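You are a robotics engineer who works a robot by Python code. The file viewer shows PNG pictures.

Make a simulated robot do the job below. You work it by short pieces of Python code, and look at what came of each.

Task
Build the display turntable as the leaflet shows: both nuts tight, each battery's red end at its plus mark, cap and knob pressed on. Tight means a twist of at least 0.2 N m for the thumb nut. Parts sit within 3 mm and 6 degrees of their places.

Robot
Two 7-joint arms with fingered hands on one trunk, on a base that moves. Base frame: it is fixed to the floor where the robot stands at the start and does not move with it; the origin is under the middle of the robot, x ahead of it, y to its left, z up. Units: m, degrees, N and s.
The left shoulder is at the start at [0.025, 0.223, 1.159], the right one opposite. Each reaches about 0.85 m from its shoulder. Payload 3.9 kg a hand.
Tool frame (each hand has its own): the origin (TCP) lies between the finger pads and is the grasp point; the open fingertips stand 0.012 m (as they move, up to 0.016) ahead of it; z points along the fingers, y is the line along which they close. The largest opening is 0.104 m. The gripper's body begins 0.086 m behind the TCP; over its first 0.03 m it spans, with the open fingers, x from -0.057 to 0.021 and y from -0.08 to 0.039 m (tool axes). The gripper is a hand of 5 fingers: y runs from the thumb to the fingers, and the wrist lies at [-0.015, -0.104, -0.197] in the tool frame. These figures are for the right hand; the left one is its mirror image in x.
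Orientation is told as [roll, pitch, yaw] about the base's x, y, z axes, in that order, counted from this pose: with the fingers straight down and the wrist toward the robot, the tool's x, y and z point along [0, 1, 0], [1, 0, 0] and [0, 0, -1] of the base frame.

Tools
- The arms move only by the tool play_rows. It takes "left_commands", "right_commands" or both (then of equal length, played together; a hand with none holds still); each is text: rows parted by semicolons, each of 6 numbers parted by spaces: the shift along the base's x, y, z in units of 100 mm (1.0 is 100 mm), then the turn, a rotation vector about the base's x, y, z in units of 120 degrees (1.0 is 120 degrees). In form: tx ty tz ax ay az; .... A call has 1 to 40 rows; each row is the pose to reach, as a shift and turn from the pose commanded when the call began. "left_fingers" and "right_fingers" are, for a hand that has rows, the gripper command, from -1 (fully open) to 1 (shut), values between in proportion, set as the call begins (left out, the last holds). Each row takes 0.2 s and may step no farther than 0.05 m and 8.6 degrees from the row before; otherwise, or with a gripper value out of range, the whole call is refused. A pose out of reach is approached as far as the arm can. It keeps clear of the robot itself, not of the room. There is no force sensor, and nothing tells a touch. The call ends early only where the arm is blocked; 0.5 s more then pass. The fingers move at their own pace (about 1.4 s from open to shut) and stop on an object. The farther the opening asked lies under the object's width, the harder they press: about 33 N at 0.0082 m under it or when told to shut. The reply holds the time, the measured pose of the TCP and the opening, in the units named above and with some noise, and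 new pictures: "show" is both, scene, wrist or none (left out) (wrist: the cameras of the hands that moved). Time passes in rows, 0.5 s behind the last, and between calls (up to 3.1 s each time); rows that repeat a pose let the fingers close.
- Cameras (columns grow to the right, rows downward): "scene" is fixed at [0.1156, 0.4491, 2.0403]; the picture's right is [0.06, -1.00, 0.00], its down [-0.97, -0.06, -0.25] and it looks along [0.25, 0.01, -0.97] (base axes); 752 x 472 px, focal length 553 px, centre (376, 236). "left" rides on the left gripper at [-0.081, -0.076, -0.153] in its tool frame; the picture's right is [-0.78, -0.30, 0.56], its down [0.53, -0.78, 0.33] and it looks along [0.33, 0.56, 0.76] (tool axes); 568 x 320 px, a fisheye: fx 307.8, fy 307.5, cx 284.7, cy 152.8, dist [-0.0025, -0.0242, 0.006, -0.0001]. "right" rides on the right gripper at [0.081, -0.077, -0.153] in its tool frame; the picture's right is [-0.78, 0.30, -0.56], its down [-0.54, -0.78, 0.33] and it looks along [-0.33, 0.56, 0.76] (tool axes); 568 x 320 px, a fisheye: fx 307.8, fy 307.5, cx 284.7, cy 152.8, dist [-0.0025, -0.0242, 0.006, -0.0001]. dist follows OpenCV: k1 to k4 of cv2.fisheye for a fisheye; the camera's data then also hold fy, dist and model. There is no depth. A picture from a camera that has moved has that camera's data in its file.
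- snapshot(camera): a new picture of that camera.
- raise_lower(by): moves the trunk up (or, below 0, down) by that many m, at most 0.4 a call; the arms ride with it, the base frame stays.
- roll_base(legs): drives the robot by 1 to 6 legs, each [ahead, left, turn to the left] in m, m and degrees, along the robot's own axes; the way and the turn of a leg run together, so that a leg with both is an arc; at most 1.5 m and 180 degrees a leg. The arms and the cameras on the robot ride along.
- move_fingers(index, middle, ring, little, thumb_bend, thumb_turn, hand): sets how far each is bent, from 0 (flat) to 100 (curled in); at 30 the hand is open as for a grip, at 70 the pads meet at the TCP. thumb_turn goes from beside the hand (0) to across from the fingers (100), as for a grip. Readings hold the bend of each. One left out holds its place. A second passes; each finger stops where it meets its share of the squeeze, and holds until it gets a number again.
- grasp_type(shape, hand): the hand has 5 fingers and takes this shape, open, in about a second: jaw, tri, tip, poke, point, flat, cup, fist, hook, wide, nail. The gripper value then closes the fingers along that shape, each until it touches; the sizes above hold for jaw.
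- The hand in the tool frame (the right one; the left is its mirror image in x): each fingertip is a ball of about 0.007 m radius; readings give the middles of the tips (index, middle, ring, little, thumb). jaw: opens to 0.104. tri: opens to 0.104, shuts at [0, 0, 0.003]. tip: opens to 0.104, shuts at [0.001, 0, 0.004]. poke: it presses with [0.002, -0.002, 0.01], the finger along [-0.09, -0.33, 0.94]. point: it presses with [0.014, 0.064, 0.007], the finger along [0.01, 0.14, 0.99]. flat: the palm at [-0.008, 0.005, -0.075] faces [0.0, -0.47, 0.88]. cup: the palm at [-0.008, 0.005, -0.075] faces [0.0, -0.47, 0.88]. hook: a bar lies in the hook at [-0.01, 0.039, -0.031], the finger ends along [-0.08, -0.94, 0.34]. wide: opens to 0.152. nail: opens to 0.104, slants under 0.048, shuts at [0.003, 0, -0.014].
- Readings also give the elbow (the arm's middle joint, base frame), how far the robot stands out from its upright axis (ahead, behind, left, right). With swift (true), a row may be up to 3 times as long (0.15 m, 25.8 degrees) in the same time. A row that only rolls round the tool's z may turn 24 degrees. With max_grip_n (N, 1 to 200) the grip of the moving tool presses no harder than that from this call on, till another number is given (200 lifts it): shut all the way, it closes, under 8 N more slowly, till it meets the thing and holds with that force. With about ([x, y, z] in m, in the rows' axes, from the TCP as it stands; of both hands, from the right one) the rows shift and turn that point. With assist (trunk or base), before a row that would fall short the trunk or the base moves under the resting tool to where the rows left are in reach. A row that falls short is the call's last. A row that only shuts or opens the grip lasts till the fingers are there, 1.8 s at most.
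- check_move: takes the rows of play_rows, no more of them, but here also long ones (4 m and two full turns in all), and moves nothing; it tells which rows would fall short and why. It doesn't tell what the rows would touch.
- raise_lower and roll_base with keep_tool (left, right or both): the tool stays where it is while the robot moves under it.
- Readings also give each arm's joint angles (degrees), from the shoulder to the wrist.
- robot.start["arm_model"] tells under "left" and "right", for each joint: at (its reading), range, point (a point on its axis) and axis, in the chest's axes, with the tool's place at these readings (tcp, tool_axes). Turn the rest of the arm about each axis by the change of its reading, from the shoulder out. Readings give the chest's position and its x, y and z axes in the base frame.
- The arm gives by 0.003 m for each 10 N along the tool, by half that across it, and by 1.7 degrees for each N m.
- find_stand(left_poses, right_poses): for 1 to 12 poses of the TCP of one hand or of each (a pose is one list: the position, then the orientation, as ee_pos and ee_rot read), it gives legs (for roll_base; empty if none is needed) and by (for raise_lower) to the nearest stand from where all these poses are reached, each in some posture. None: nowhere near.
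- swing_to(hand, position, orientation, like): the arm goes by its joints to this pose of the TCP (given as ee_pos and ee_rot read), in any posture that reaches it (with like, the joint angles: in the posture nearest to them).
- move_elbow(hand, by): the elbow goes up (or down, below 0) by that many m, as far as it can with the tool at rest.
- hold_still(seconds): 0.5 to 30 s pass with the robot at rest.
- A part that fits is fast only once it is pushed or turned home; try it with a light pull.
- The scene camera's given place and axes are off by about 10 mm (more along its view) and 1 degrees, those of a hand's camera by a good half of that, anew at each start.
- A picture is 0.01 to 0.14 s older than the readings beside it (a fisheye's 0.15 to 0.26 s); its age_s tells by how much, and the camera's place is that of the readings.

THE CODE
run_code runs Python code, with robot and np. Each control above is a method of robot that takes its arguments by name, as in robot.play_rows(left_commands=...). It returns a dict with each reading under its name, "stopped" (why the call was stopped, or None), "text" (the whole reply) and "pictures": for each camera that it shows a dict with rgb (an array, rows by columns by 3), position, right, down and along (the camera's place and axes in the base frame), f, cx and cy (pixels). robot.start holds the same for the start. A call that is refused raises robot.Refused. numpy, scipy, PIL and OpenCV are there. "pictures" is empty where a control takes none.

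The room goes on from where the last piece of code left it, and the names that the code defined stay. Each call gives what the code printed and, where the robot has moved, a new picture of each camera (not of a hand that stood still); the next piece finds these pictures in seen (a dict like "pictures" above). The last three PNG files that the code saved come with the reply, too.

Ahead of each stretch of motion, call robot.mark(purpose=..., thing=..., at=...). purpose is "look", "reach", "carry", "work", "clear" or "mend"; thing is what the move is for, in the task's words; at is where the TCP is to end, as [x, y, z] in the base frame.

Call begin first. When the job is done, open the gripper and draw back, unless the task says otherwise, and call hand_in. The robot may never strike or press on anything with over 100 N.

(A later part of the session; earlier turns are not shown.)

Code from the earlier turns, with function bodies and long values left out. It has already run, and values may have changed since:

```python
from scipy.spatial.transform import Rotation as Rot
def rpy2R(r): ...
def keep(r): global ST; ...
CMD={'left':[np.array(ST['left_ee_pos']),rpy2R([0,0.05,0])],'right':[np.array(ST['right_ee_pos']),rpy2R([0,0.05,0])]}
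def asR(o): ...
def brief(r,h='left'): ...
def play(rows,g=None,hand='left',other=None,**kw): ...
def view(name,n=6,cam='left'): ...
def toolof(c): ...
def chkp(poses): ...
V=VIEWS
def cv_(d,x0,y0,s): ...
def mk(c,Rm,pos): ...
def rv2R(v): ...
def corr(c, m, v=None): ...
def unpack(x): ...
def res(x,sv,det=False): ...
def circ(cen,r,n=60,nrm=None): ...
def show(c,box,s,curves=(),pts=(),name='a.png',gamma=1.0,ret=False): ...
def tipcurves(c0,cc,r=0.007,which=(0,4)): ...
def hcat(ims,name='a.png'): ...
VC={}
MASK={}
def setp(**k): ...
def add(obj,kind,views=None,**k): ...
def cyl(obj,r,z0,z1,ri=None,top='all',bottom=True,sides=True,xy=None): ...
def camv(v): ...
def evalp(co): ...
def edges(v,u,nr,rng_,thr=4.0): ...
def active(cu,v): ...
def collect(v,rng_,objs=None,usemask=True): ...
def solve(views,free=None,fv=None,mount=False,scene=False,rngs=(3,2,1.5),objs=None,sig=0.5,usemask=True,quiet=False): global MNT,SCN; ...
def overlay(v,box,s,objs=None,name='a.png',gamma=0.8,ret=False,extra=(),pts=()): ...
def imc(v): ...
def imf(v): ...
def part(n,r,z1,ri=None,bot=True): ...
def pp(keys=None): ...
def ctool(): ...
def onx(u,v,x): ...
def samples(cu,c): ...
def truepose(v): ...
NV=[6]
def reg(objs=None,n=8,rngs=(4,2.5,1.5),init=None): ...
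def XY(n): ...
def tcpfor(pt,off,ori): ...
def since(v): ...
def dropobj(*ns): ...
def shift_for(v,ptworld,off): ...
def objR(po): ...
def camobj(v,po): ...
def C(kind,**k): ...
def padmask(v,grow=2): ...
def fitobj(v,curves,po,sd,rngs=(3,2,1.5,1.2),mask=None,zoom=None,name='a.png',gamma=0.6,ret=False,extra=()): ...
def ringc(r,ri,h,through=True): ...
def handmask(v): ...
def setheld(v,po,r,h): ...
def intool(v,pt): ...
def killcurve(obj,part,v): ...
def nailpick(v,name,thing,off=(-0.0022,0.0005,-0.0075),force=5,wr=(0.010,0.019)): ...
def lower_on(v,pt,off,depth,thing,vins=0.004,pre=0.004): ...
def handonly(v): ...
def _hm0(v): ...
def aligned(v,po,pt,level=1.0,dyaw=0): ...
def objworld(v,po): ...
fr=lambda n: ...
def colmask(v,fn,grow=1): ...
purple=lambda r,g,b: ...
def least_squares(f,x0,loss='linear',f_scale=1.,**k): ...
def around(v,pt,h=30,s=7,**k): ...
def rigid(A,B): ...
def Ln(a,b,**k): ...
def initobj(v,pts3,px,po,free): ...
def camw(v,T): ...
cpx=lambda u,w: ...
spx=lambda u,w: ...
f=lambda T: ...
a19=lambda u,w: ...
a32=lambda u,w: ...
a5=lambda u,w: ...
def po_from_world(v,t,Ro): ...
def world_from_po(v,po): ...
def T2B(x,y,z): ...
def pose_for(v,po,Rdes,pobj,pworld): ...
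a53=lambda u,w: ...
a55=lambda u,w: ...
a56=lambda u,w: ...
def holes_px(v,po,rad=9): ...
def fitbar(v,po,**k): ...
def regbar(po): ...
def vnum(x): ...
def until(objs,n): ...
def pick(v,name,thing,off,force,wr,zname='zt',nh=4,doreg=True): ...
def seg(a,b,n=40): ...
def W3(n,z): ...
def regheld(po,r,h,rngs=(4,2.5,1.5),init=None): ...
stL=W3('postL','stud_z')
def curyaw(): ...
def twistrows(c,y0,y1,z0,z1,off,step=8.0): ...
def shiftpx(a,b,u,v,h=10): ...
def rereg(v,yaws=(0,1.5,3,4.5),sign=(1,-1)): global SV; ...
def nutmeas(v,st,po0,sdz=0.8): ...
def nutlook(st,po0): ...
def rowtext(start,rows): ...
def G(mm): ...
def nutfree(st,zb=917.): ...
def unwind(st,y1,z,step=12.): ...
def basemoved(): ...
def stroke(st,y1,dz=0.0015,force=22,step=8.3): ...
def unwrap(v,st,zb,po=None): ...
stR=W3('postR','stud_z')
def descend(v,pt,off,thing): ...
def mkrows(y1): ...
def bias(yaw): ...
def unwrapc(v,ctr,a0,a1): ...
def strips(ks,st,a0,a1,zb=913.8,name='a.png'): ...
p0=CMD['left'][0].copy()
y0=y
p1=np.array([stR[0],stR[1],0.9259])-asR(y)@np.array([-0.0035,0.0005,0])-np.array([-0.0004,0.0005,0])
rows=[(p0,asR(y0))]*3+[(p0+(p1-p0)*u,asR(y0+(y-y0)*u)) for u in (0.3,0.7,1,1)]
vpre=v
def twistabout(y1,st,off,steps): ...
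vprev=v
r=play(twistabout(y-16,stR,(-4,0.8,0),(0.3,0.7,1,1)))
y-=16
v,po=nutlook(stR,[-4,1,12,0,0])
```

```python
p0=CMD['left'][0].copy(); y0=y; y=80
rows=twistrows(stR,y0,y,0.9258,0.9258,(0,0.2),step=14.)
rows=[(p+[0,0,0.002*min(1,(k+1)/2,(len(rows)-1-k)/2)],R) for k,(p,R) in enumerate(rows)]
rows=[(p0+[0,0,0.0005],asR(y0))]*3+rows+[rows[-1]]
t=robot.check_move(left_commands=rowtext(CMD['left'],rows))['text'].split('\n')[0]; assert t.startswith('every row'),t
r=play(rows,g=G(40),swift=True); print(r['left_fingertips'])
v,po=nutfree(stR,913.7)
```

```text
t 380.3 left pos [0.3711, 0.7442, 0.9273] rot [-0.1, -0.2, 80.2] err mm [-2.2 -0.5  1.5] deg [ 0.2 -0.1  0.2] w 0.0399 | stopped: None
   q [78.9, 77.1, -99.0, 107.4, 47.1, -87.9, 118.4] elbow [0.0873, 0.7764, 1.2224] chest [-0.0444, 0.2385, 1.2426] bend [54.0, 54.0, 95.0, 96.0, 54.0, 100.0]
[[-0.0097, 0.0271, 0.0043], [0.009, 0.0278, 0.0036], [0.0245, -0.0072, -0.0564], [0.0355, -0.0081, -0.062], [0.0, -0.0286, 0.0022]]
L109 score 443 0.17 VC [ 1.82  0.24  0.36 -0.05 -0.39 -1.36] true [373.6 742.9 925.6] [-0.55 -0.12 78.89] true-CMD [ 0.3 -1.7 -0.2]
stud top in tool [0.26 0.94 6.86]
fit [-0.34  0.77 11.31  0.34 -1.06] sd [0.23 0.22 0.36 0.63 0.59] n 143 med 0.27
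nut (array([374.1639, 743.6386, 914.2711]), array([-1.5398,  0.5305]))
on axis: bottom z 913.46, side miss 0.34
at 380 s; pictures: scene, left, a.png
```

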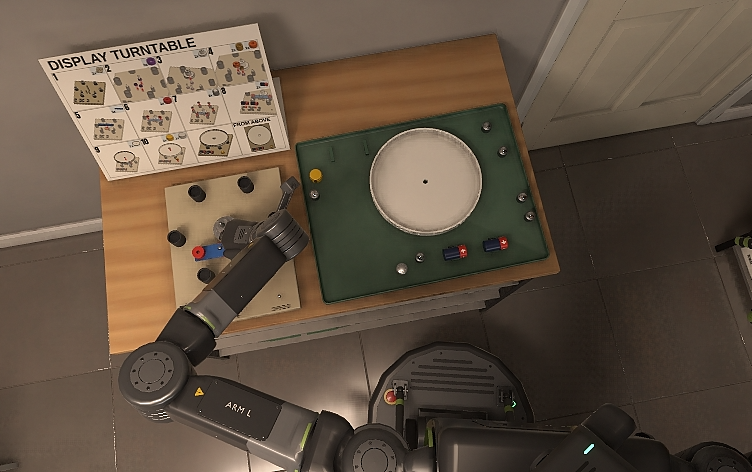

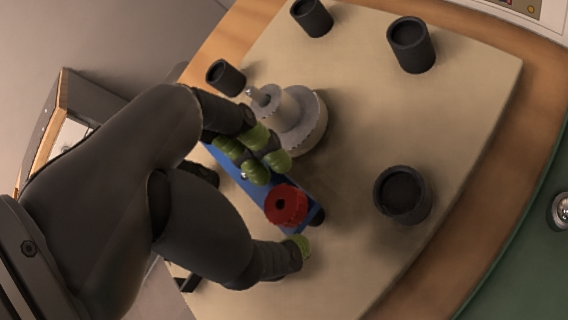

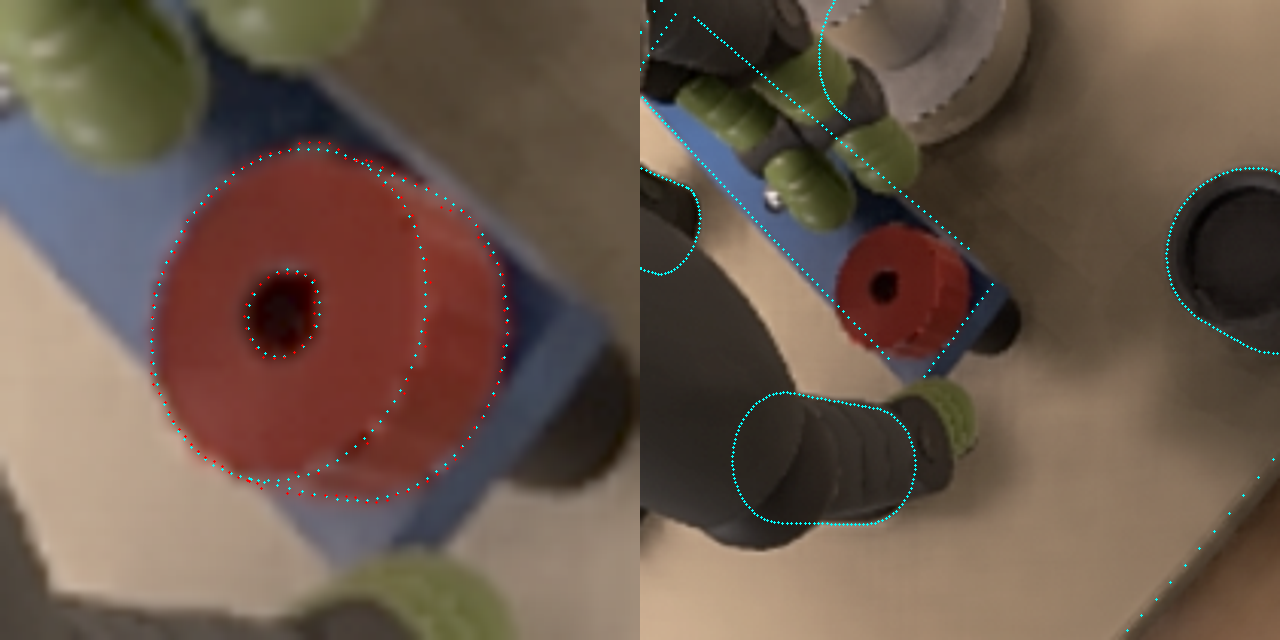

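```python
r=play([tuple(CMD['left'])]*3,g=1,max_grip_n=21); print(r['left_fingertips'])
KS=[]
def seg_(dy,z=0.9256):
    global y
    rows=twistrows(stR,y,y-dy,CMD['left'][0][2],z,(0,0.4),step=8.3); y-=dy
    r=play(rows+[rows[-1]]); ft=r['left_fingertips']; lag=r['left_ee_rot'][2]-y
    print('>> y',y,'lag',round(lag,2),ft[0],ft[1],ft[4])
    k='L%d'%NV[0]; NV[0]+=1; view(k,6); VC[k]=np.zeros(6); KS.append(k)
    return lag,ft
for i in range(4):
    lag,ft=seg_(50)
    if lag>=0.3 or ft[4][0]<-0.003 or ft[1][1]<0.0115: break
hcat([show(V[k],(245,165,325,245),4,ret=True) for k in KS])
```

```text
t 382.4 left pos [0.3715, 0.7441, 0.927] rot [-0.1, -0.1, 80.1] err mm [-1.8 -0.6  1.2] deg [ 0.1 -0.1  0.1] w 0.0182 | stopped: None
   q [78.9, 77.1, -99.0, 107.3, 47.1, -87.9, 118.3] elbow [0.0873, 0.7764, 1.2224] chest [-0.0445, 0.2386, 1.2426] bend [65.0, 65.0, 100.0, 100.0, 61.0, 100.0]
[[-0.0088, 0.0148, 0.0044], [0.0087, 0.0141, 0.0028], [0.0252, -0.006, -0.0641], [0.0359, -0.0088, -0.0688], [0.0002, -0.0177, 0.0019]]
t 384.4 left pos [0.3692, 0.75, 0.9251] rot [0.2, -0.2, 30.4] err mm [-4.5  5.5 -0.5] deg [ 0.3 -0.1  0.4] w 0.0094 | stopped: None
   q [75.6, 91.6, -98.4, 111.4, 43.2, -50.5, 72.1] elbow [0.0056, 0.7884, 1.2383] chest [-0.0467, 0.2399, 1.2428] bend [64.0, 71.0, 100.0, 100.0, 64.0, 100.0]
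>> y 30 lag 0.4 [-0.0088, 0.0148, 0.0044] [0.0089, 0.0035, 0.0004] [-0.0042, -0.0148, 0.0023]
at 384 s; pictures: scene, left, a.png
```

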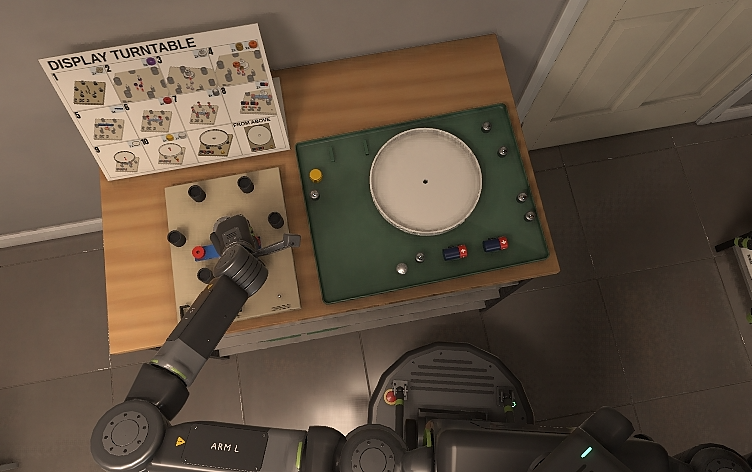

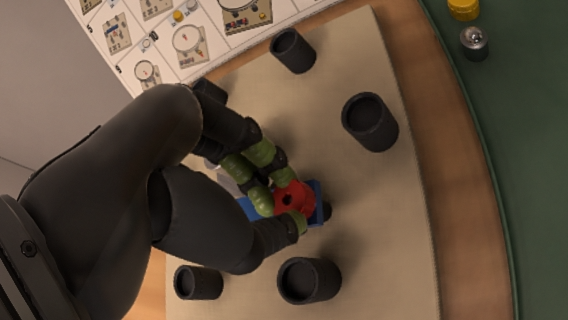

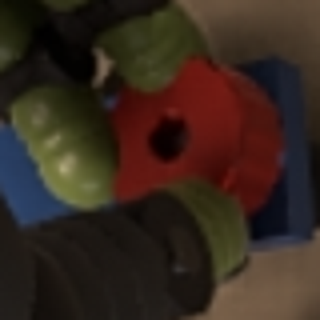

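```python
k=KS[-1]; setheld(k,[-6,2,11.5,0,0],15,12.2); MASK[k]=handmask(k)|handonly(k); rereg(k); print(intool(k,stR))
def torque(k,st):
    p,R=truepose(k); c=V[k]['cmd']; s_=V[k]['st']; e=(np.array(s_['left_ee_pos'])-c[0])*1000
    er=np.degrees(Rot.from_matrix(rpy2R(s_['left_ee_rot'])@c[1].T).as_rotvec())
    F=-e[:2]/0.15; r_=(p[:2]-st[:2]); rxF=r_[0]*F[1]-r_[1]*F[0]
    print(k,'err',e.round(1),'rot',er.round(2),'F',F.round(0),'cw torque',round(er[2]/1.7-rxF,2),'=',round(er[2]/1.7,2),'+',round(-rxF,2),'| tips',[s_['left_fingertips'][i] for i in (0,1,4)])
for kk in ['L74','L76','L78','L80','L82','L84','L86','L87']: torque(kk,stL)
for kk in ['L94','L96','L98','L100','L102','L103','L105','L107','L108',k]: torque(kk,stR)
overlay(k,(200,110,410,320),4)
```

```text
L110 score 466 0.13 VC [ 0.15 -0.42  0.43  0.02  0.22  1.91] true [369.7 748.1 925.1] [ 0.31  0.08 32.4 ] true-CMD [-4.   3.7 -0.5]
[-5.6857  1.0492  6.359 ]
L74 err [-0.4 -0.6  0.2] rot [-0.19 -0.12  0.  ] F [2. 4.] cw torque -0.0 = 0.0 + -0.0 | tips [[-0.0088, 0.0141, 0.0041], [0.0092, 0.0128, 0.0036], [0.0003, -0.0176, 0.0022]]
L76 err [-0.3 -0.4  2.1] rot [-0.19 -0.11  0.  ] F [2. 3.] cw torque -0.0 = 0.0 + -0.0 | tips [[-0.0091, 0.0133, 0.0036], [0.0084, 0.013, 0.0032], [0.0, -0.0177, 0.0026]]
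L78 err [ 2.6 -1.8  1.3] rot [-0.39 -0.12  0.3 ] F [-17.  12.] cw torque 0.17 = 0.18 + -0.01 | tips [[-0.0091, 0.0141, 0.003], [0.0089, 0.0129, 0.0026], [-0.0007, -0.019, 0.0035]]
L80 err [ 2.  -1.   0.3] rot [-0.12  0.29 -0.1 ] F [-13.   7.] cw torque -0.06 = -0.06 + -0.0 | tips [[-0.0077, 0.0142, 0.0042], [0.0088, 0.013, 0.0028], [-0.0009, -0.0177, 0.0025]]
L82 err [-0.8 -0.1  1.2] rot [-0.18 -0.31  0.2 ] F [6. 1.] cw torque 0.12 = 0.12 + 0.0 | tips [[-0.0088, 0.0145, 0.0042], [0.0092, 0.0137, 0.0035], [-0.0039, -0.0175, 0.0029]]
L84 err [2.5 7.6 0.4] rot [ 0.63 -1.39  1.71] F [-16. -51.] cw torque 0.93 = 1.01 + -0.08 | tips [[-0.0057, 0.022, 0.005], [0.01, -0.0016, -0.0036], [-0.0102, -0.0136, 0.001]]
L86 err [-0.1  0.2  0.7] rot [-0.49 -0.16  0.4 ] F [ 0. -1.] cw torque 0.24 = 0.24 + 0.0 | tips [[-0.0098, 0.0142, 0.0042], [0.011, 0.0113, 0.0027], [-0.0053, -0.0173, 0.0032]]
L87 err [-0.7  0.2  0.8] rot [-0.22  0.01  0.7 ] F [ 4. -1.] cw torque 0.41 = 0.41 + 0.0 | tips [[-0.0098, 0.0142, 0.0042], [0.0113, 0.0127, 0.0026], [-0.0022, -0.0166, 0.0032]]
L94 err [-0.8 -0.7  1.5] rot [-0.37  0.25  0.2 ] F [5. 5.] cw torque 0.12 = 0.12 + 0.0 | tips [[-0.0083, 0.0143, 0.0041], [0.0093, 0.0148, 0.0039], [0.001, -0.018, 0.0031]]
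L96 err [-1.2  0.1  0.1] rot [-0.15  0.26 -0.2 ] F [ 8. -1.] cw torque -0.12 = -0.12 + 0.0 | tips [[-0.009, 0.0139, 0.0042], [0.0085, 0.0145, 0.0039], [0.0, -0.0176, 0.0024]]
L98 err [-0.2 -0.4  2.1] rot [-0.41  0.11 -0.2 ] F [1. 2.] cw torque -0.12 = -0.12 + -0.0 | tips [[-0.0077, 0.0147, 0.004], [0.0087, 0.0147, 0.0031], [0.0008, -0.018, 0.0017]]
L100 err [ 0.4 -0.5  1.8] rot [ 0.17  0.1  -0.1 ] F [-3.  3.] cw torque -0.06 = -0.06 + -0.0 | tips [[-0.0094, 0.0147, 0.0039], [0.0072, 0.0134, 0.0028], [-0.0005, -0.0181, 0.0024]]
L102 err [-1.  -0.1  0.3] rot [-0.45 -0.03 -0.  ] F [7. 0.] cw torque 0.01 = -0.0 + 0.01 | tips [[-0.0089, 0.014, 0.0039], [0.0103, 0.013, 0.0042], [-0.0026, -0.0158, 0.0026]]
L103 err [0.1 2.3 1.5] rot [-0.39  0.12  0.2 ] F [ -1. -16.] cw torque 0.11 = 0.12 + -0.0 | tips [[-0.0093, 0.0114, 0.0031], [0.0124, 0.0078, 0.0014], [-0.0014, -0.0112, 0.0016]]
L105 err [1.1 0.4 0.3] rot [-0.6   0.11  0.  ] F [-7. -3.] cw torque -0.02 = 0.0 + -0.02 | tips [[-0.0101, 0.0118, 0.0042], [0.0112, 0.0098, 0.004], [-0.0017, -0.0124, 0.0032]]
L107 err [ 1.4 -0.5  2.3] rot [ 0.19 -0.05 -0.  ] F [-9.  4.] cw torque -0.02 = -0.0 + -0.02 | tips [[-0.007, 0.0151, 0.006], [0.0096, 0.0261, 0.0039], [0.0004, -0.0142, 0.0033]]
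L108 err [ 1.6 -2.5  1.2] rot [-0.07  0.27 -0.2 ] F [-11.  17.] cw torque -0.2 = -0.12 + -0.08 | tips [[-0.0069, 0.0143, 0.0059], [0.0096, 0.0261, 0.0039], [0.0022, -0.0134, 0.0033]]
L110 err [-4.5  5.5 -0.5] rot [ 0.27 -0.07  0.4 ] F [ 30. -37.] cw torque 0.22 = 0.24 + -0.02 | tips [[-0.0088, 0.0148, 0.0044], [0.0089, 0.0035, 0.0004], [-0.0042, -0.0148, 0.0023]]
at 384 s; pictures: a.png
```

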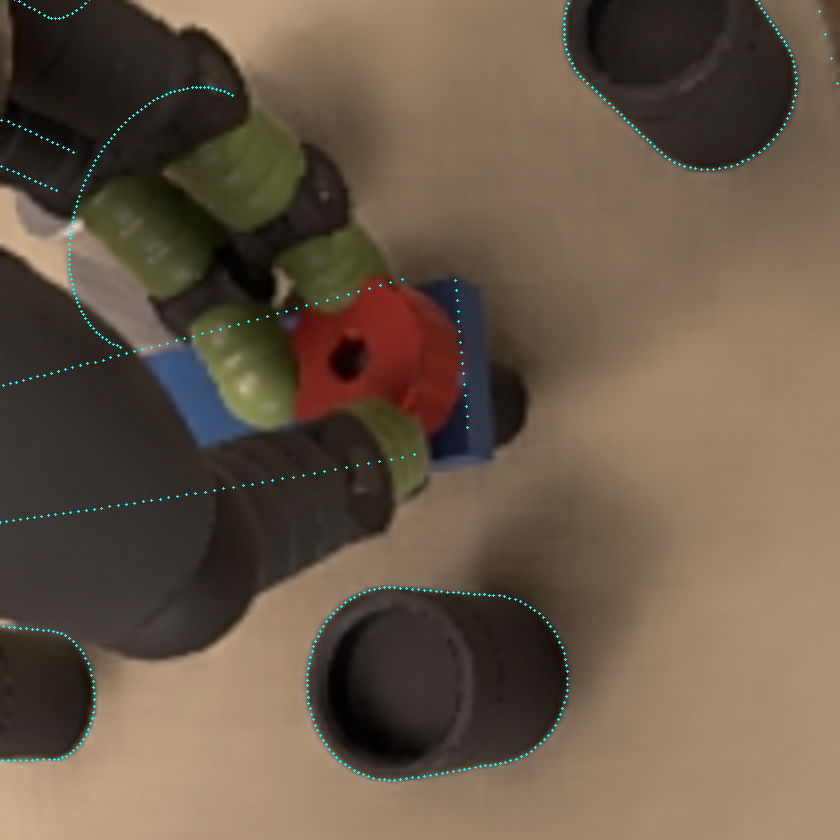

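```python
def tw(dy,off,steps=(0.3,0.7,1,1)):
    global y
    c0=CMD['left'][0]+asR(y)@np.array(OFF)/1000
    rows=[(c0-asR(y-dy*u)@(np.array(OFF)+(np.array(off)-OFF)*u)/1000,asR(y-dy*u)) for u in steps]; y-=dy; OFF[:]=off
    r=play(rows); k='L%d'%NV[0]; NV[0]+=1; view(k,8); VC[k]=np.zeros(6); setheld(k,[-5,1,11.5,0,0],16,12.2); MASK[k]=handmask(k)|handonly(k); rereg(k)
    print('nut in tool',intool(k,stR).round(1)); torque(k,stR); KS.append(k); return k
OFF=np.array([0,0.4,0.])
k=tw(14,(-1.2,0.4,0))
hcat([show(V[k_],(245,165,325,245),6,ret=True,gamma=0.6) for k_ in KS[-2:]])
```

```text
t 385.5 left pos [0.3698, 0.7509, 0.927] rot [0.1, -0.2, 16.6] err mm [-3.5  5.2  1.4] deg [ 0.2 -0.2  0.6] w 0.0078 | stopped: None
   q [74.5, 93.7, -97.5, 108.5, 52.2, -39.5, 51.7] elbow [-0.0054, 0.7891, 1.2406] chest [-0.0465, 0.2396, 1.2428] bend [63.0, 73.0, 100.0, 100.0, 65.0, 99.0]
L111 score 465 0.13 VC [-0.49  1.09 -0.3   0.06  0.01  0.33] true [370.2 749.8 925.4] [ 0.15 -0.17 16.82] true-CMD [-3.1  4.  -0.2]
nut in tool [-6.6  1.5  6.7]
L111 err [-3.5  5.2  1.4] rot [ 0.15 -0.16  0.6 ] F [ 23. -34.] cw torque 0.37 = 0.35 + 0.02 | tips [[-0.009, 0.0134, 0.005], [0.0102, 0.0002, -0.0014], [-0.0061, -0.015, 0.0018]]
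at 386 s; pictures: scene, left, a.png
```

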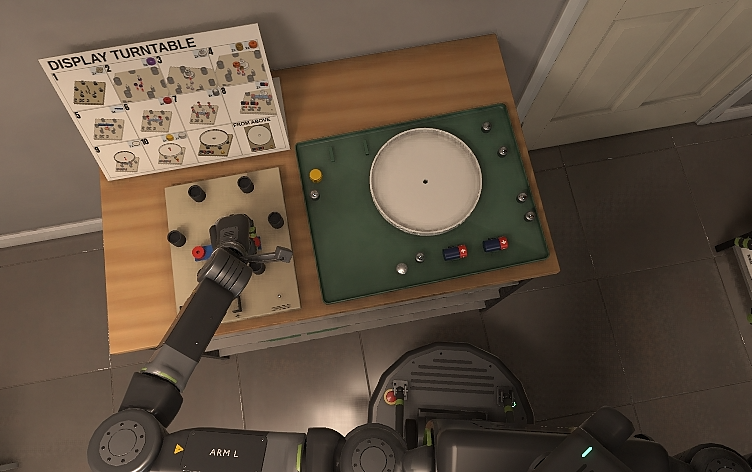

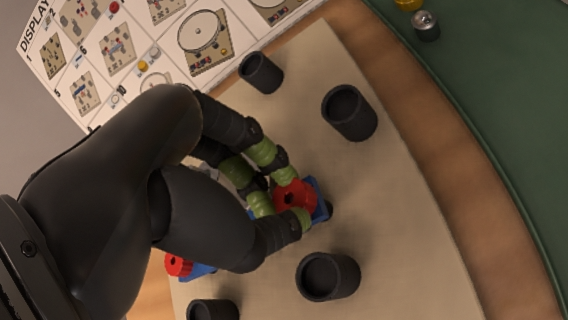

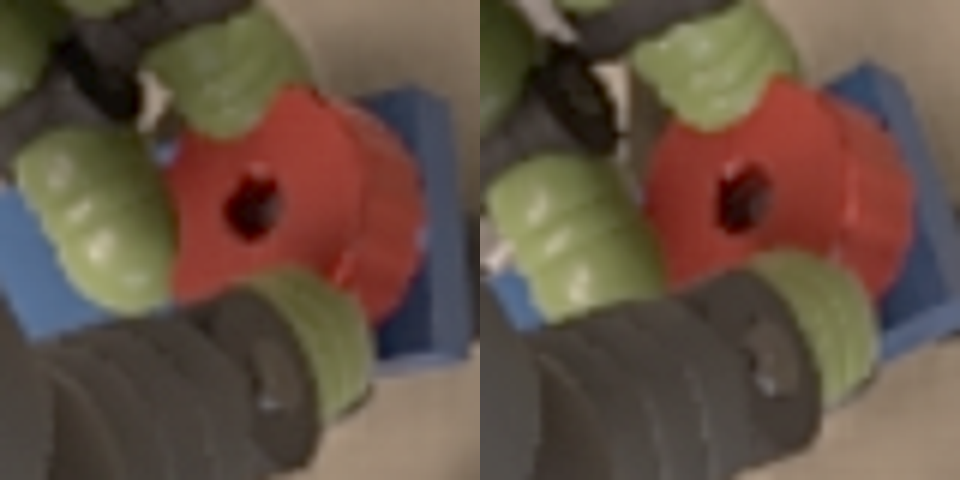

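```python
k=tw(10,(-2.0,0.4,0),steps=(0.4,0.8,1,1))
hcat([show(V[k_],(245,165,325,245),6,ret=True,gamma=0.6) for k_ in KS[-2:]])
```

```text
t 386.8 left pos [0.3726, 0.7509, 0.9285] rot [0.4, -0.6, 6.4] err mm [-0.8  4.3  2.9] deg [ 0.5 -0.6  0.4] w 0.003 | stopped: None
   q [74.2, 94.6, -96.6, 105.7, 63.9, -33.7, 32.1] elbow [-0.0091, 0.7891, 1.2396] chest [-0.0446, 0.2405, 1.241] bend [63.0, 72.0, 100.0, 100.0, 67.0, 100.0]
L112 score 437 0.11 VC [-0.55  0.46  0.13  0.03 -0.07  0.06] true [372.  751.3 927.6] [ 0.42 -0.51  6.43] true-CMD [-1.4  4.7  2. ]
nut in tool [-7.6  0.6  8.8]
L112 err [-0.8  4.3  2.9] rot [ 0.46 -0.55  0.4 ] F [  5. -28.] cw torque 0.23 = 0.24 + -0.0 | tips [[-0.01, 0.0131, 0.0055], [0.0087, 0.0008, 0.0], [0.0055, -0.0046, -0.0002]]
at 387 s; pictures: scene, left, a.png
```

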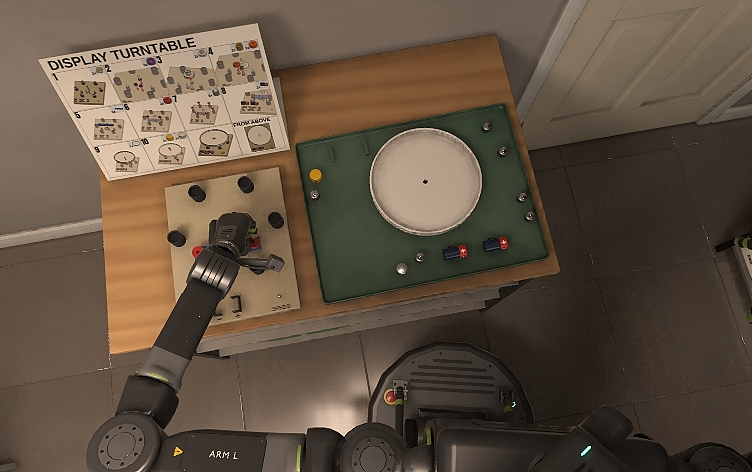

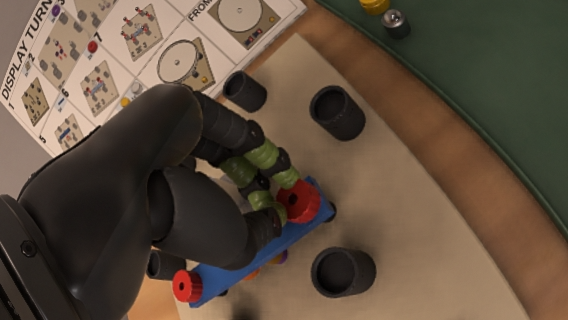

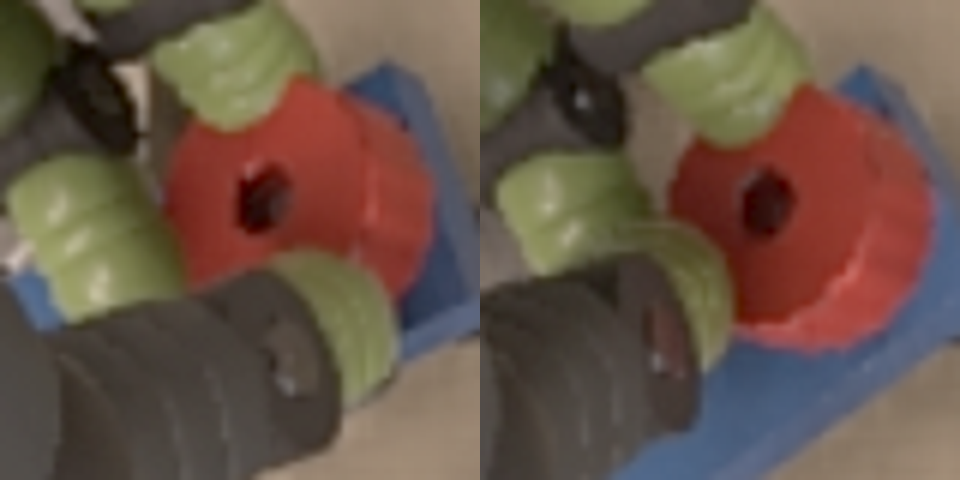

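```python
p0=CMD['left'][0].copy()
p1=np.array([stR[0],stR[1],0.9252])-asR(y)@np.array([0.0005,0.0005,0])-np.array([-0.0003,-0.0008,0])
rows=[(p0+[0,0.0015,0.001],asR(y))]*2+[(p0+(p1-p0)*u+[0,0,0.001*(1-u)],asR(y)) for u in (0.2,0.6,1,1)]
r=play(rows,g=G(38)); print(r['left_fingertips'])
v,po=nutfree(stR,913.5); vpre=v
```

```text
t 388.7 left pos [0.3734, 0.7443, 0.9264] rot [-0.2, -0.4, 6.2] err mm [-0.   0.1  1.2] deg [-0.2 -0.4  0.2] w 0.0386 | stopped: None
   q [73.9, 94.0, -96.9, 105.9, 63.7, -33.3, 32.9] elbow [-0.0084, 0.7925, 1.2409] chest [-0.0445, 0.2385, 1.2429] bend [55.0, 55.0, 95.0, 96.0, 55.0, 100.0]
[[-0.0088, 0.0261, 0.0042], [0.0091, 0.0262, 0.0041], [0.026, -0.0073, -0.0551], [0.0372, -0.0078, -0.0611], [0.0, -0.0272, 0.0029]]
L113 score 416 0.12 VC [-1.28  1.97 -0.04  0.04  0.01  0.02] true [373.  744.3 924.9] [-0.18 -0.26  6.15] true-CMD [-0.4  0.2 -0.3]
stud top in tool [-0.44  0.47  6.18]
fit [-1.13 -0.34  9.77 -0.45  0.24] sd [0.2  0.18 0.32 0.5  0.53] n 161 med 0.19
nut (array([372.8466, 743.144 , 915.1341]), array([-0.6968, -0.1374]))
on axis: bottom z 913.65, side miss 0.07
at 389 s; pictures: scene, left, a.png
```

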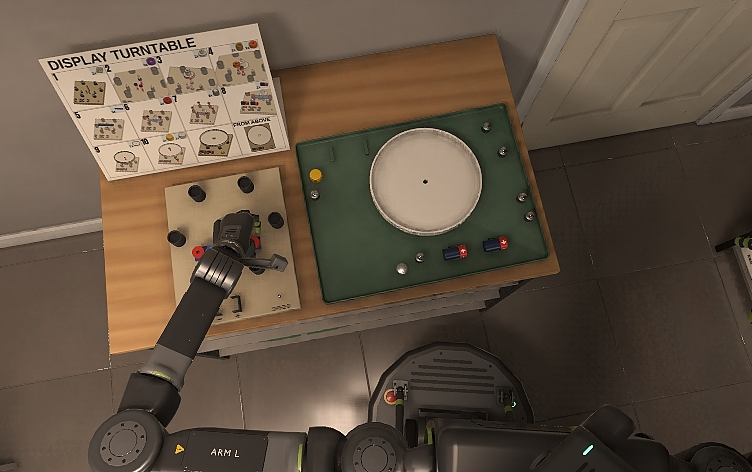

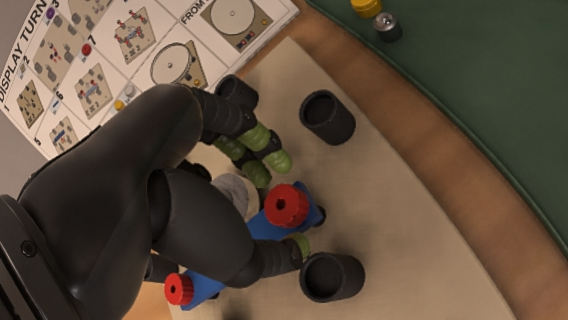

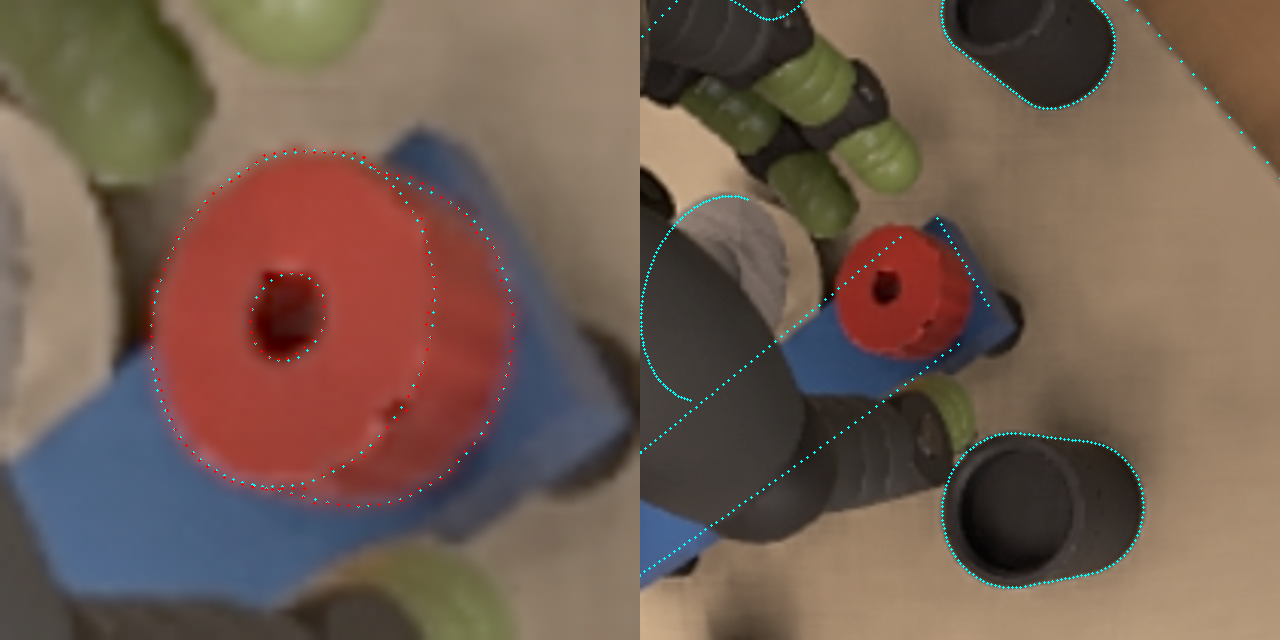

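```python
r=play([tuple(CMD['left'])]*4,g=1,max_grip_n=28); print(r['left_fingertips']); print('lag0',r['left_ee_rot'][2]-y)
OFF=np.array([0,0.5,0.])
k=tw(18,(0,0.5,0))
ft=ST['left_fingertips']
if ft[1][1]>0.0115: k=tw(9,(0,0.5,0),steps=(0.5,1,1))
hcat([show(V[k_],(245,165,325,245),6,ret=True,gamma=0.6) for k_ in KS[-2:]])
```

```text
t 390.7 left pos [0.3735, 0.7442, 0.9266] rot [-0.1, -0.3, 6.2] err mm [0.1 0.  1.4] deg [-0.1 -0.3  0.2] w 0.0142 | stopped: None
   q [73.9, 93.9, -96.8, 105.7, 63.9, -33.6, 32.7] elbow [-0.0084, 0.7925, 1.2409] chest [-0.0447, 0.2381, 1.243] bend [68.0, 66.0, 100.0, 100.0, 63.0, 100.0]
[[-0.0091, 0.0101, 0.0032], [0.0087, 0.0132, 0.003], [0.0251, -0.0066, -0.0631], [0.0365, -0.0074, -0.0683], [0.0002, -0.0146, 0.002]]
lag0 0.20000000000000018
t 392.2 left pos [0.3727, 0.7463, 0.9263] rot [0.1, -0.3, -11.9] err mm [-0.7  2.   1.1] deg [ 0.  -0.3  0.1] w 0.0119 | stopped: None
   q [72.9, 93.7, -95.4, 99.2, 94.3, -30.3, -10.9] elbow [-0.0098, 0.7919, 1.2431] chest [-0.0443, 0.2394, 1.2425] bend [66.0, 67.0, 100.0, 100.0, 64.0, 100.0]
L114 score 406 0.15 VC [ 1.29  0.69 -1.01  0.26 -0.17  0.28] true [372.6 745.5 925.2] [  0.36  -0.37 -11.6 ] true-CMD [-0.8  1.2  0. ]
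nut in tool [-1.4  1.2  6.5]
L114 err [-0.7  2.   1.1] rot [ 0.04 -0.31  0.1 ] F [  5. -13.] cw torque 0.05 = 0.06 + -0.0 | tips [[-0.0069, 0.0131, 0.0041], [0.0085, 0.012, 0.0032], [-0.0044, -0.0128, 0.0021]]
t 393.4 left pos [0.3768, 0.7469, 0.9259] rot [0.2, -0.6, -20.5] err mm [3.4 2.5 0.7] deg [-0.  -0.6  0.5] w 0.0101 | stopped: None
   q [73.3, 92.5, -95.2, 95.3, 107.8, -33.1, -30.5] elbow [0.0018, 0.7895, 1.2385] chest [-0.0424, 0.2414, 1.2418] bend [67.0, 69.0, 100.0, 100.0, 64.0, 97.0]
L115 score 325 0.18 VC [ 0.29 -0.4  -1.08 -0.11 -0.14  0.01] true [375.9 747.4 925.4] [  0.3   -0.48 -20.46] true-CMD [2.4 3.  0.2]
nut in tool [-4.1 -1.   6.7]
L115 err [3.4 2.5 0.7] rot [-0.03 -0.63  0.5 ] F [-22. -17.] cw torque 0.26 = 0.29 + -0.04 | tips [[-0.002, 0.0106, 0.0033], [0.0076, 0.0086, 0.003], [-0.0095, -0.0149, 0.0017]]
at 393 s; pictures: scene, left, a.png
```

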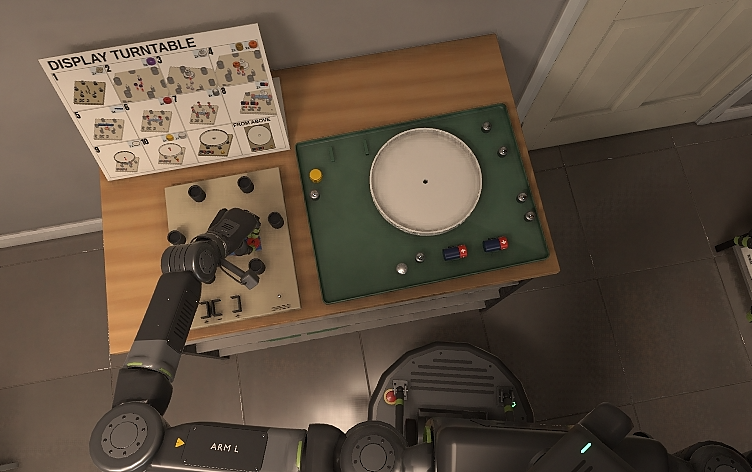

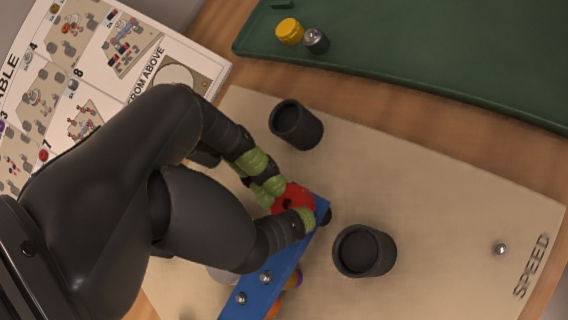

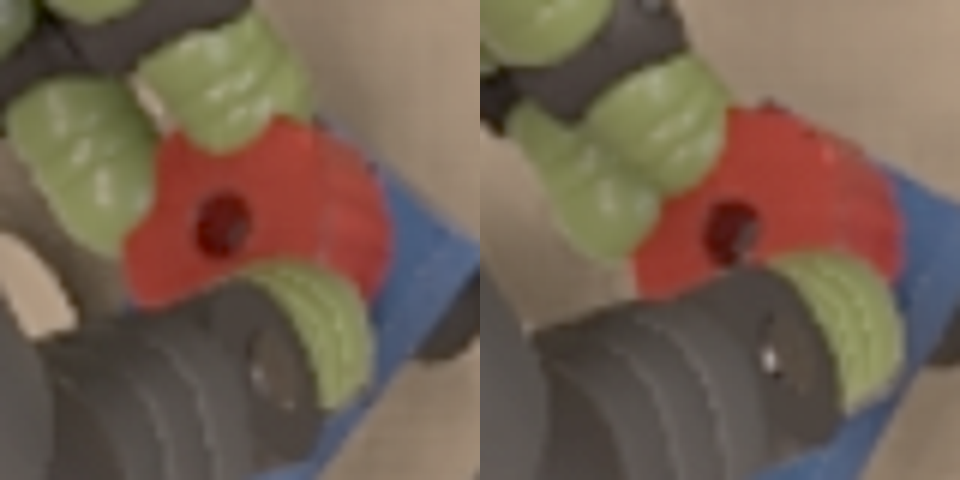

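```python
k=tw(7,(0,0.5,0),steps=(0.5,1,1))
hcat([show(V[k_],(245,165,325,245),6,ret=True,gamma=0.6) for k_ in KS[-2:]])
```

```text
t 394.4 left pos [0.377, 0.7471, 0.9264] rot [0.5, -0.6, -27.7] err mm [3.5 2.6 1.2] deg [ 0.2 -0.8  0.3] w 0.0071 | stopped: None
   q [73.5, 91.3, -95.0, 91.9, 116.5, -36.8, -44.4] elbow [0.0034, 0.7891, 1.2358] chest [-0.0426, 0.2414, 1.2418] bend [65.0, 71.0, 100.0, 100.0, 64.0, 97.0]
L116 score 298 0.19 VC [-0.96  0.3   0.44  0.02  0.06  0.11] true [376.4 748.3 925.7] [  0.52  -0.38 -27.49] true-CMD [2.9 3.9 0.5]
nut in tool [-5.3 -0.5  6.9]
L116 err [3.5 2.6 1.2] rot [ 0.16 -0.76  0.3 ] F [-24. -18.] cw torque 0.12 = 0.18 + -0.05 | tips [[-0.012, 0.0099, 0.0048], [0.0078, 0.007, 0.0012], [-0.0081, -0.0144, 0.0014]]
at 394 s; pictures: scene, left, a.png
```

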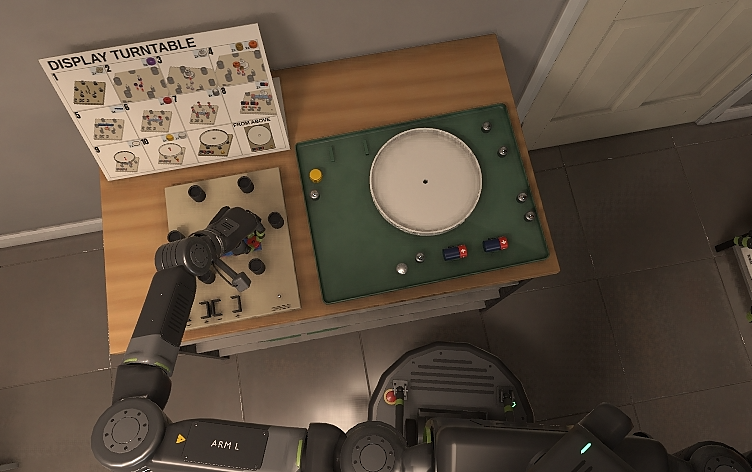

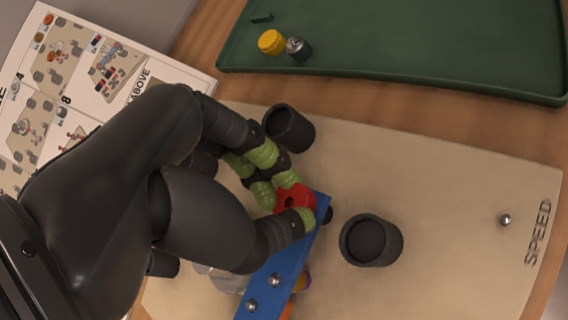

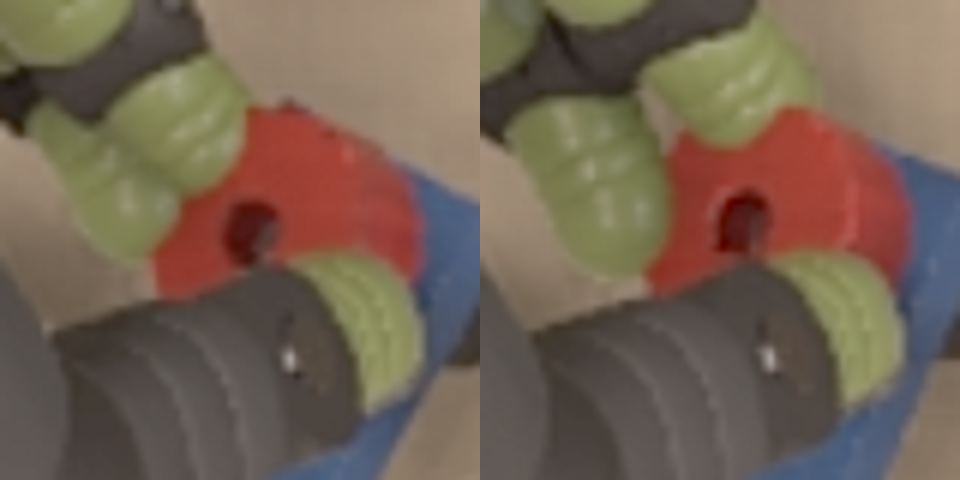

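```python
k=tw(12,(0,0.5,0),steps=(0.4,0.8,1,1))
hcat([show(V[k_],(245,165,325,245),6,ret=True,gamma=0.6) for k_ in KS[-2:]])
```

```text
t 395.5 left pos [0.3765, 0.7471, 0.9275] rot [0.3, -0.7, -39.5] err mm [3.  2.6 2.3] deg [-0.2 -0.7  0.5] w 0.0047 | stopped: None
   q [73.4, 88.5, -94.1, 85.7, 126.6, -45.1, -63.0] elbow [0.0241, 0.7882, 1.2322] chest [-0.0424, 0.2411, 1.2418] bend [65.0, 71.0, 100.0, 100.0, 65.0, 96.0]
L117 score 341 0.18 VC [-0.03 -0.73 -1.35 -0.12  0.06  0.36] true [376.7 747.2 926. ] [  0.31  -0.52 -39.28] true-CMD [3.1 2.7 0.8]
nut in tool [-4.5 -0.4  7.3]
L117 err [3.  2.6 2.3] rot [-0.22 -0.73  0.5 ] F [-20. -17.] cw torque 0.28 = 0.3 + -0.01 | tips [[-0.0102, 0.0107, 0.0053], [0.0094, 0.0043, 0.001], [-0.0118, -0.0131, 0.0008]]
at 396 s; pictures: scene, left, a.png
```

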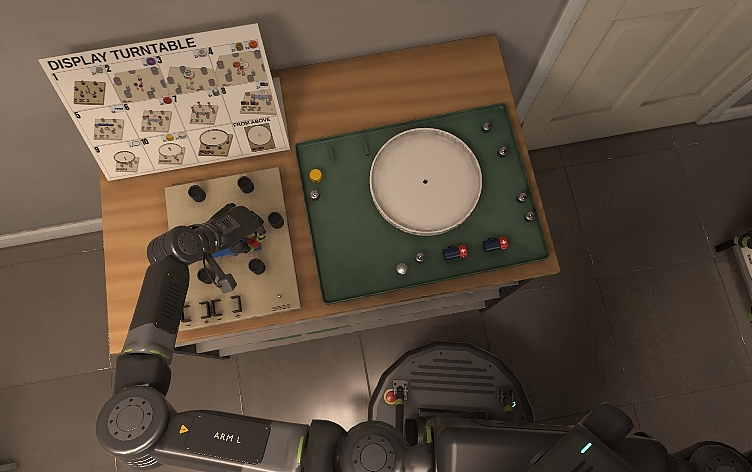

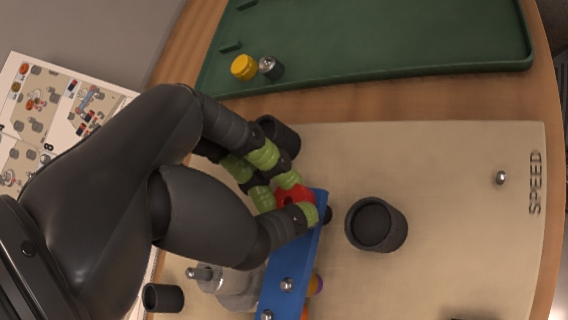

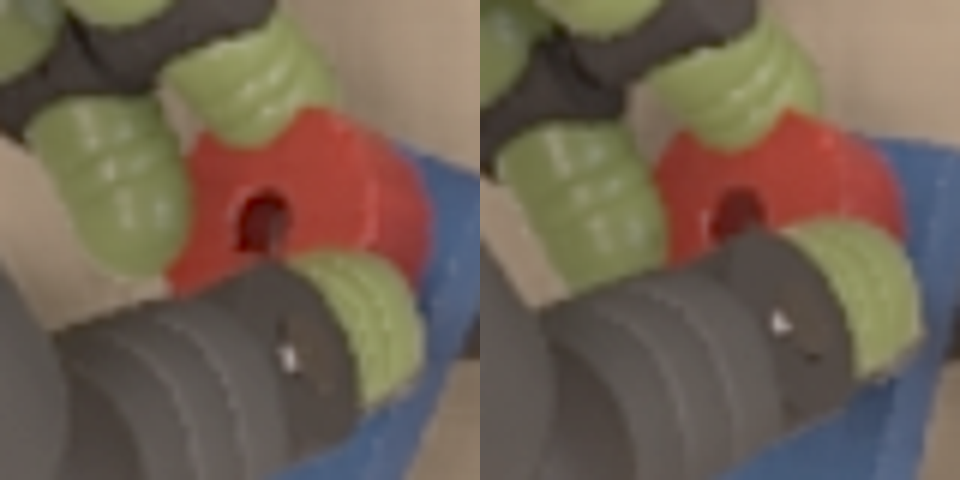

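```python
r=play([tuple(CMD['left'])]*2,g=1,max_grip_n=17)
k='L%d'%NV[0]; NV[0]+=1; view(k,8); VC[k]=np.zeros(6); setheld(k,[-5,1,11.5,0,0],16,12.2); MASK[k]=handmask(k)|handonly(k); rereg(k); torque(k,stR)
```

```text
t 396.4 left pos [0.3753, 0.745, 0.9271] rot [0.5, -0.7, -39.7] err mm [1.8 0.5 1.9] deg [-0.1 -0.9  0.3] w 0.0054 | stopped: None
   q [73.3, 88.6, -94.1, 85.9, 126.6, -45.0, -63.1] elbow [0.0241, 0.7882, 1.2322] chest [-0.0448, 0.2401, 1.2423] bend [64.0, 71.0, 100.0, 100.0, 65.0, 97.0]
L118 score 336 0.19 VC [ 0.36 -0.67  0.45  0.04 -0.03  0.05] true [375.8 746.9 926.5] [  0.47  -0.47 -39.63] true-CMD [2.2 2.4 1.3]
L118 err [1.8 0.5 1.9] rot [-0.06 -0.86  0.3 ] F [-12.  -3.] cw torque 0.15 = 0.18 + -0.03 | tips [[-0.0098, 0.0127, 0.005], [0.0102, 0.0046, 0.0015], [-0.0099, -0.0135, 0.0027]]
at 396 s; pictures: scene
```

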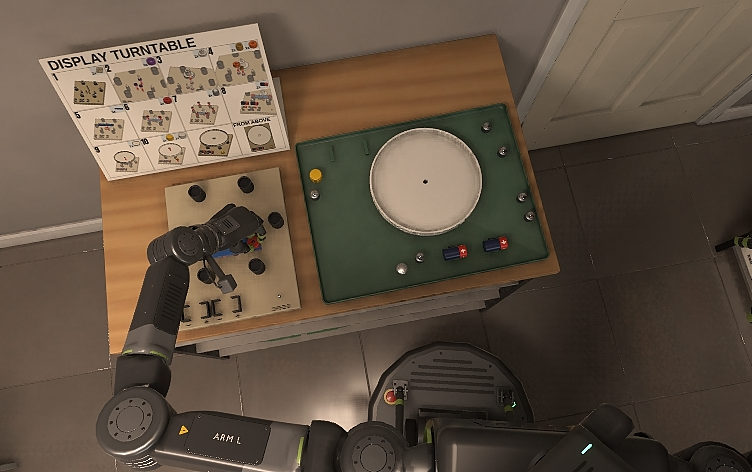

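```python
robot.mark(purpose="clear",thing="thumb nut",at=(CMD['left'][0]+[0,0,0.03]).round(3).tolist())
r=play([tuple(CMD['left'])]*3,g=G(40)); print(r['left_fingertips'],'lag',r['left_ee_rot'][2]-y)
v,po=nutfree(stR,913.5)
```

```text
t 398.2 left pos [0.3732, 0.7432, 0.9261] rot [0.1, -0.2, -39.9] err mm [-0.3 -1.3  0.9] deg [-0.1 -0.2  0.1] w 0.0423 | stopped: None
   q [73.2, 88.6, -94.2, 86.0, 126.3, -45.3, -62.8] elbow [0.0241, 0.7882, 1.2322] chest [-0.0444, 0.2387, 1.2421] bend [54.0, 54.0, 95.0, 96.0, 54.0, 100.0]
[[-0.0094, 0.0278, 0.0038], [0.0089, 0.0279, 0.0043], [0.0252, -0.0072, -0.0554], [0.0356, -0.0075, -0.0615], [-0.0001, -0.028, 0.0027]] lag 0.10000000000000142
L119 score 311 0.19 VC [ 0.05 -0.21  1.17  0.08 -0.02  0.07] true [373.2 744.2 924.6] [  0.06  -0.1  -39.89] true-CMD [-0.3 -0.3 -0.6]
stud top in tool [0.   0.45 5.91]
fit [ 0.08  0.49 11.08  0.15  1.14] sd [0.2  0.2  0.33 0.51 0.53] n 157 med 0.21
nut (array([373.6515, 743.9532, 913.5466]), array([-0.7375, -0.9521]))
on axis: bottom z 913.67, side miss 0.02
at 398 s; pictures: scene, left, a.png
```

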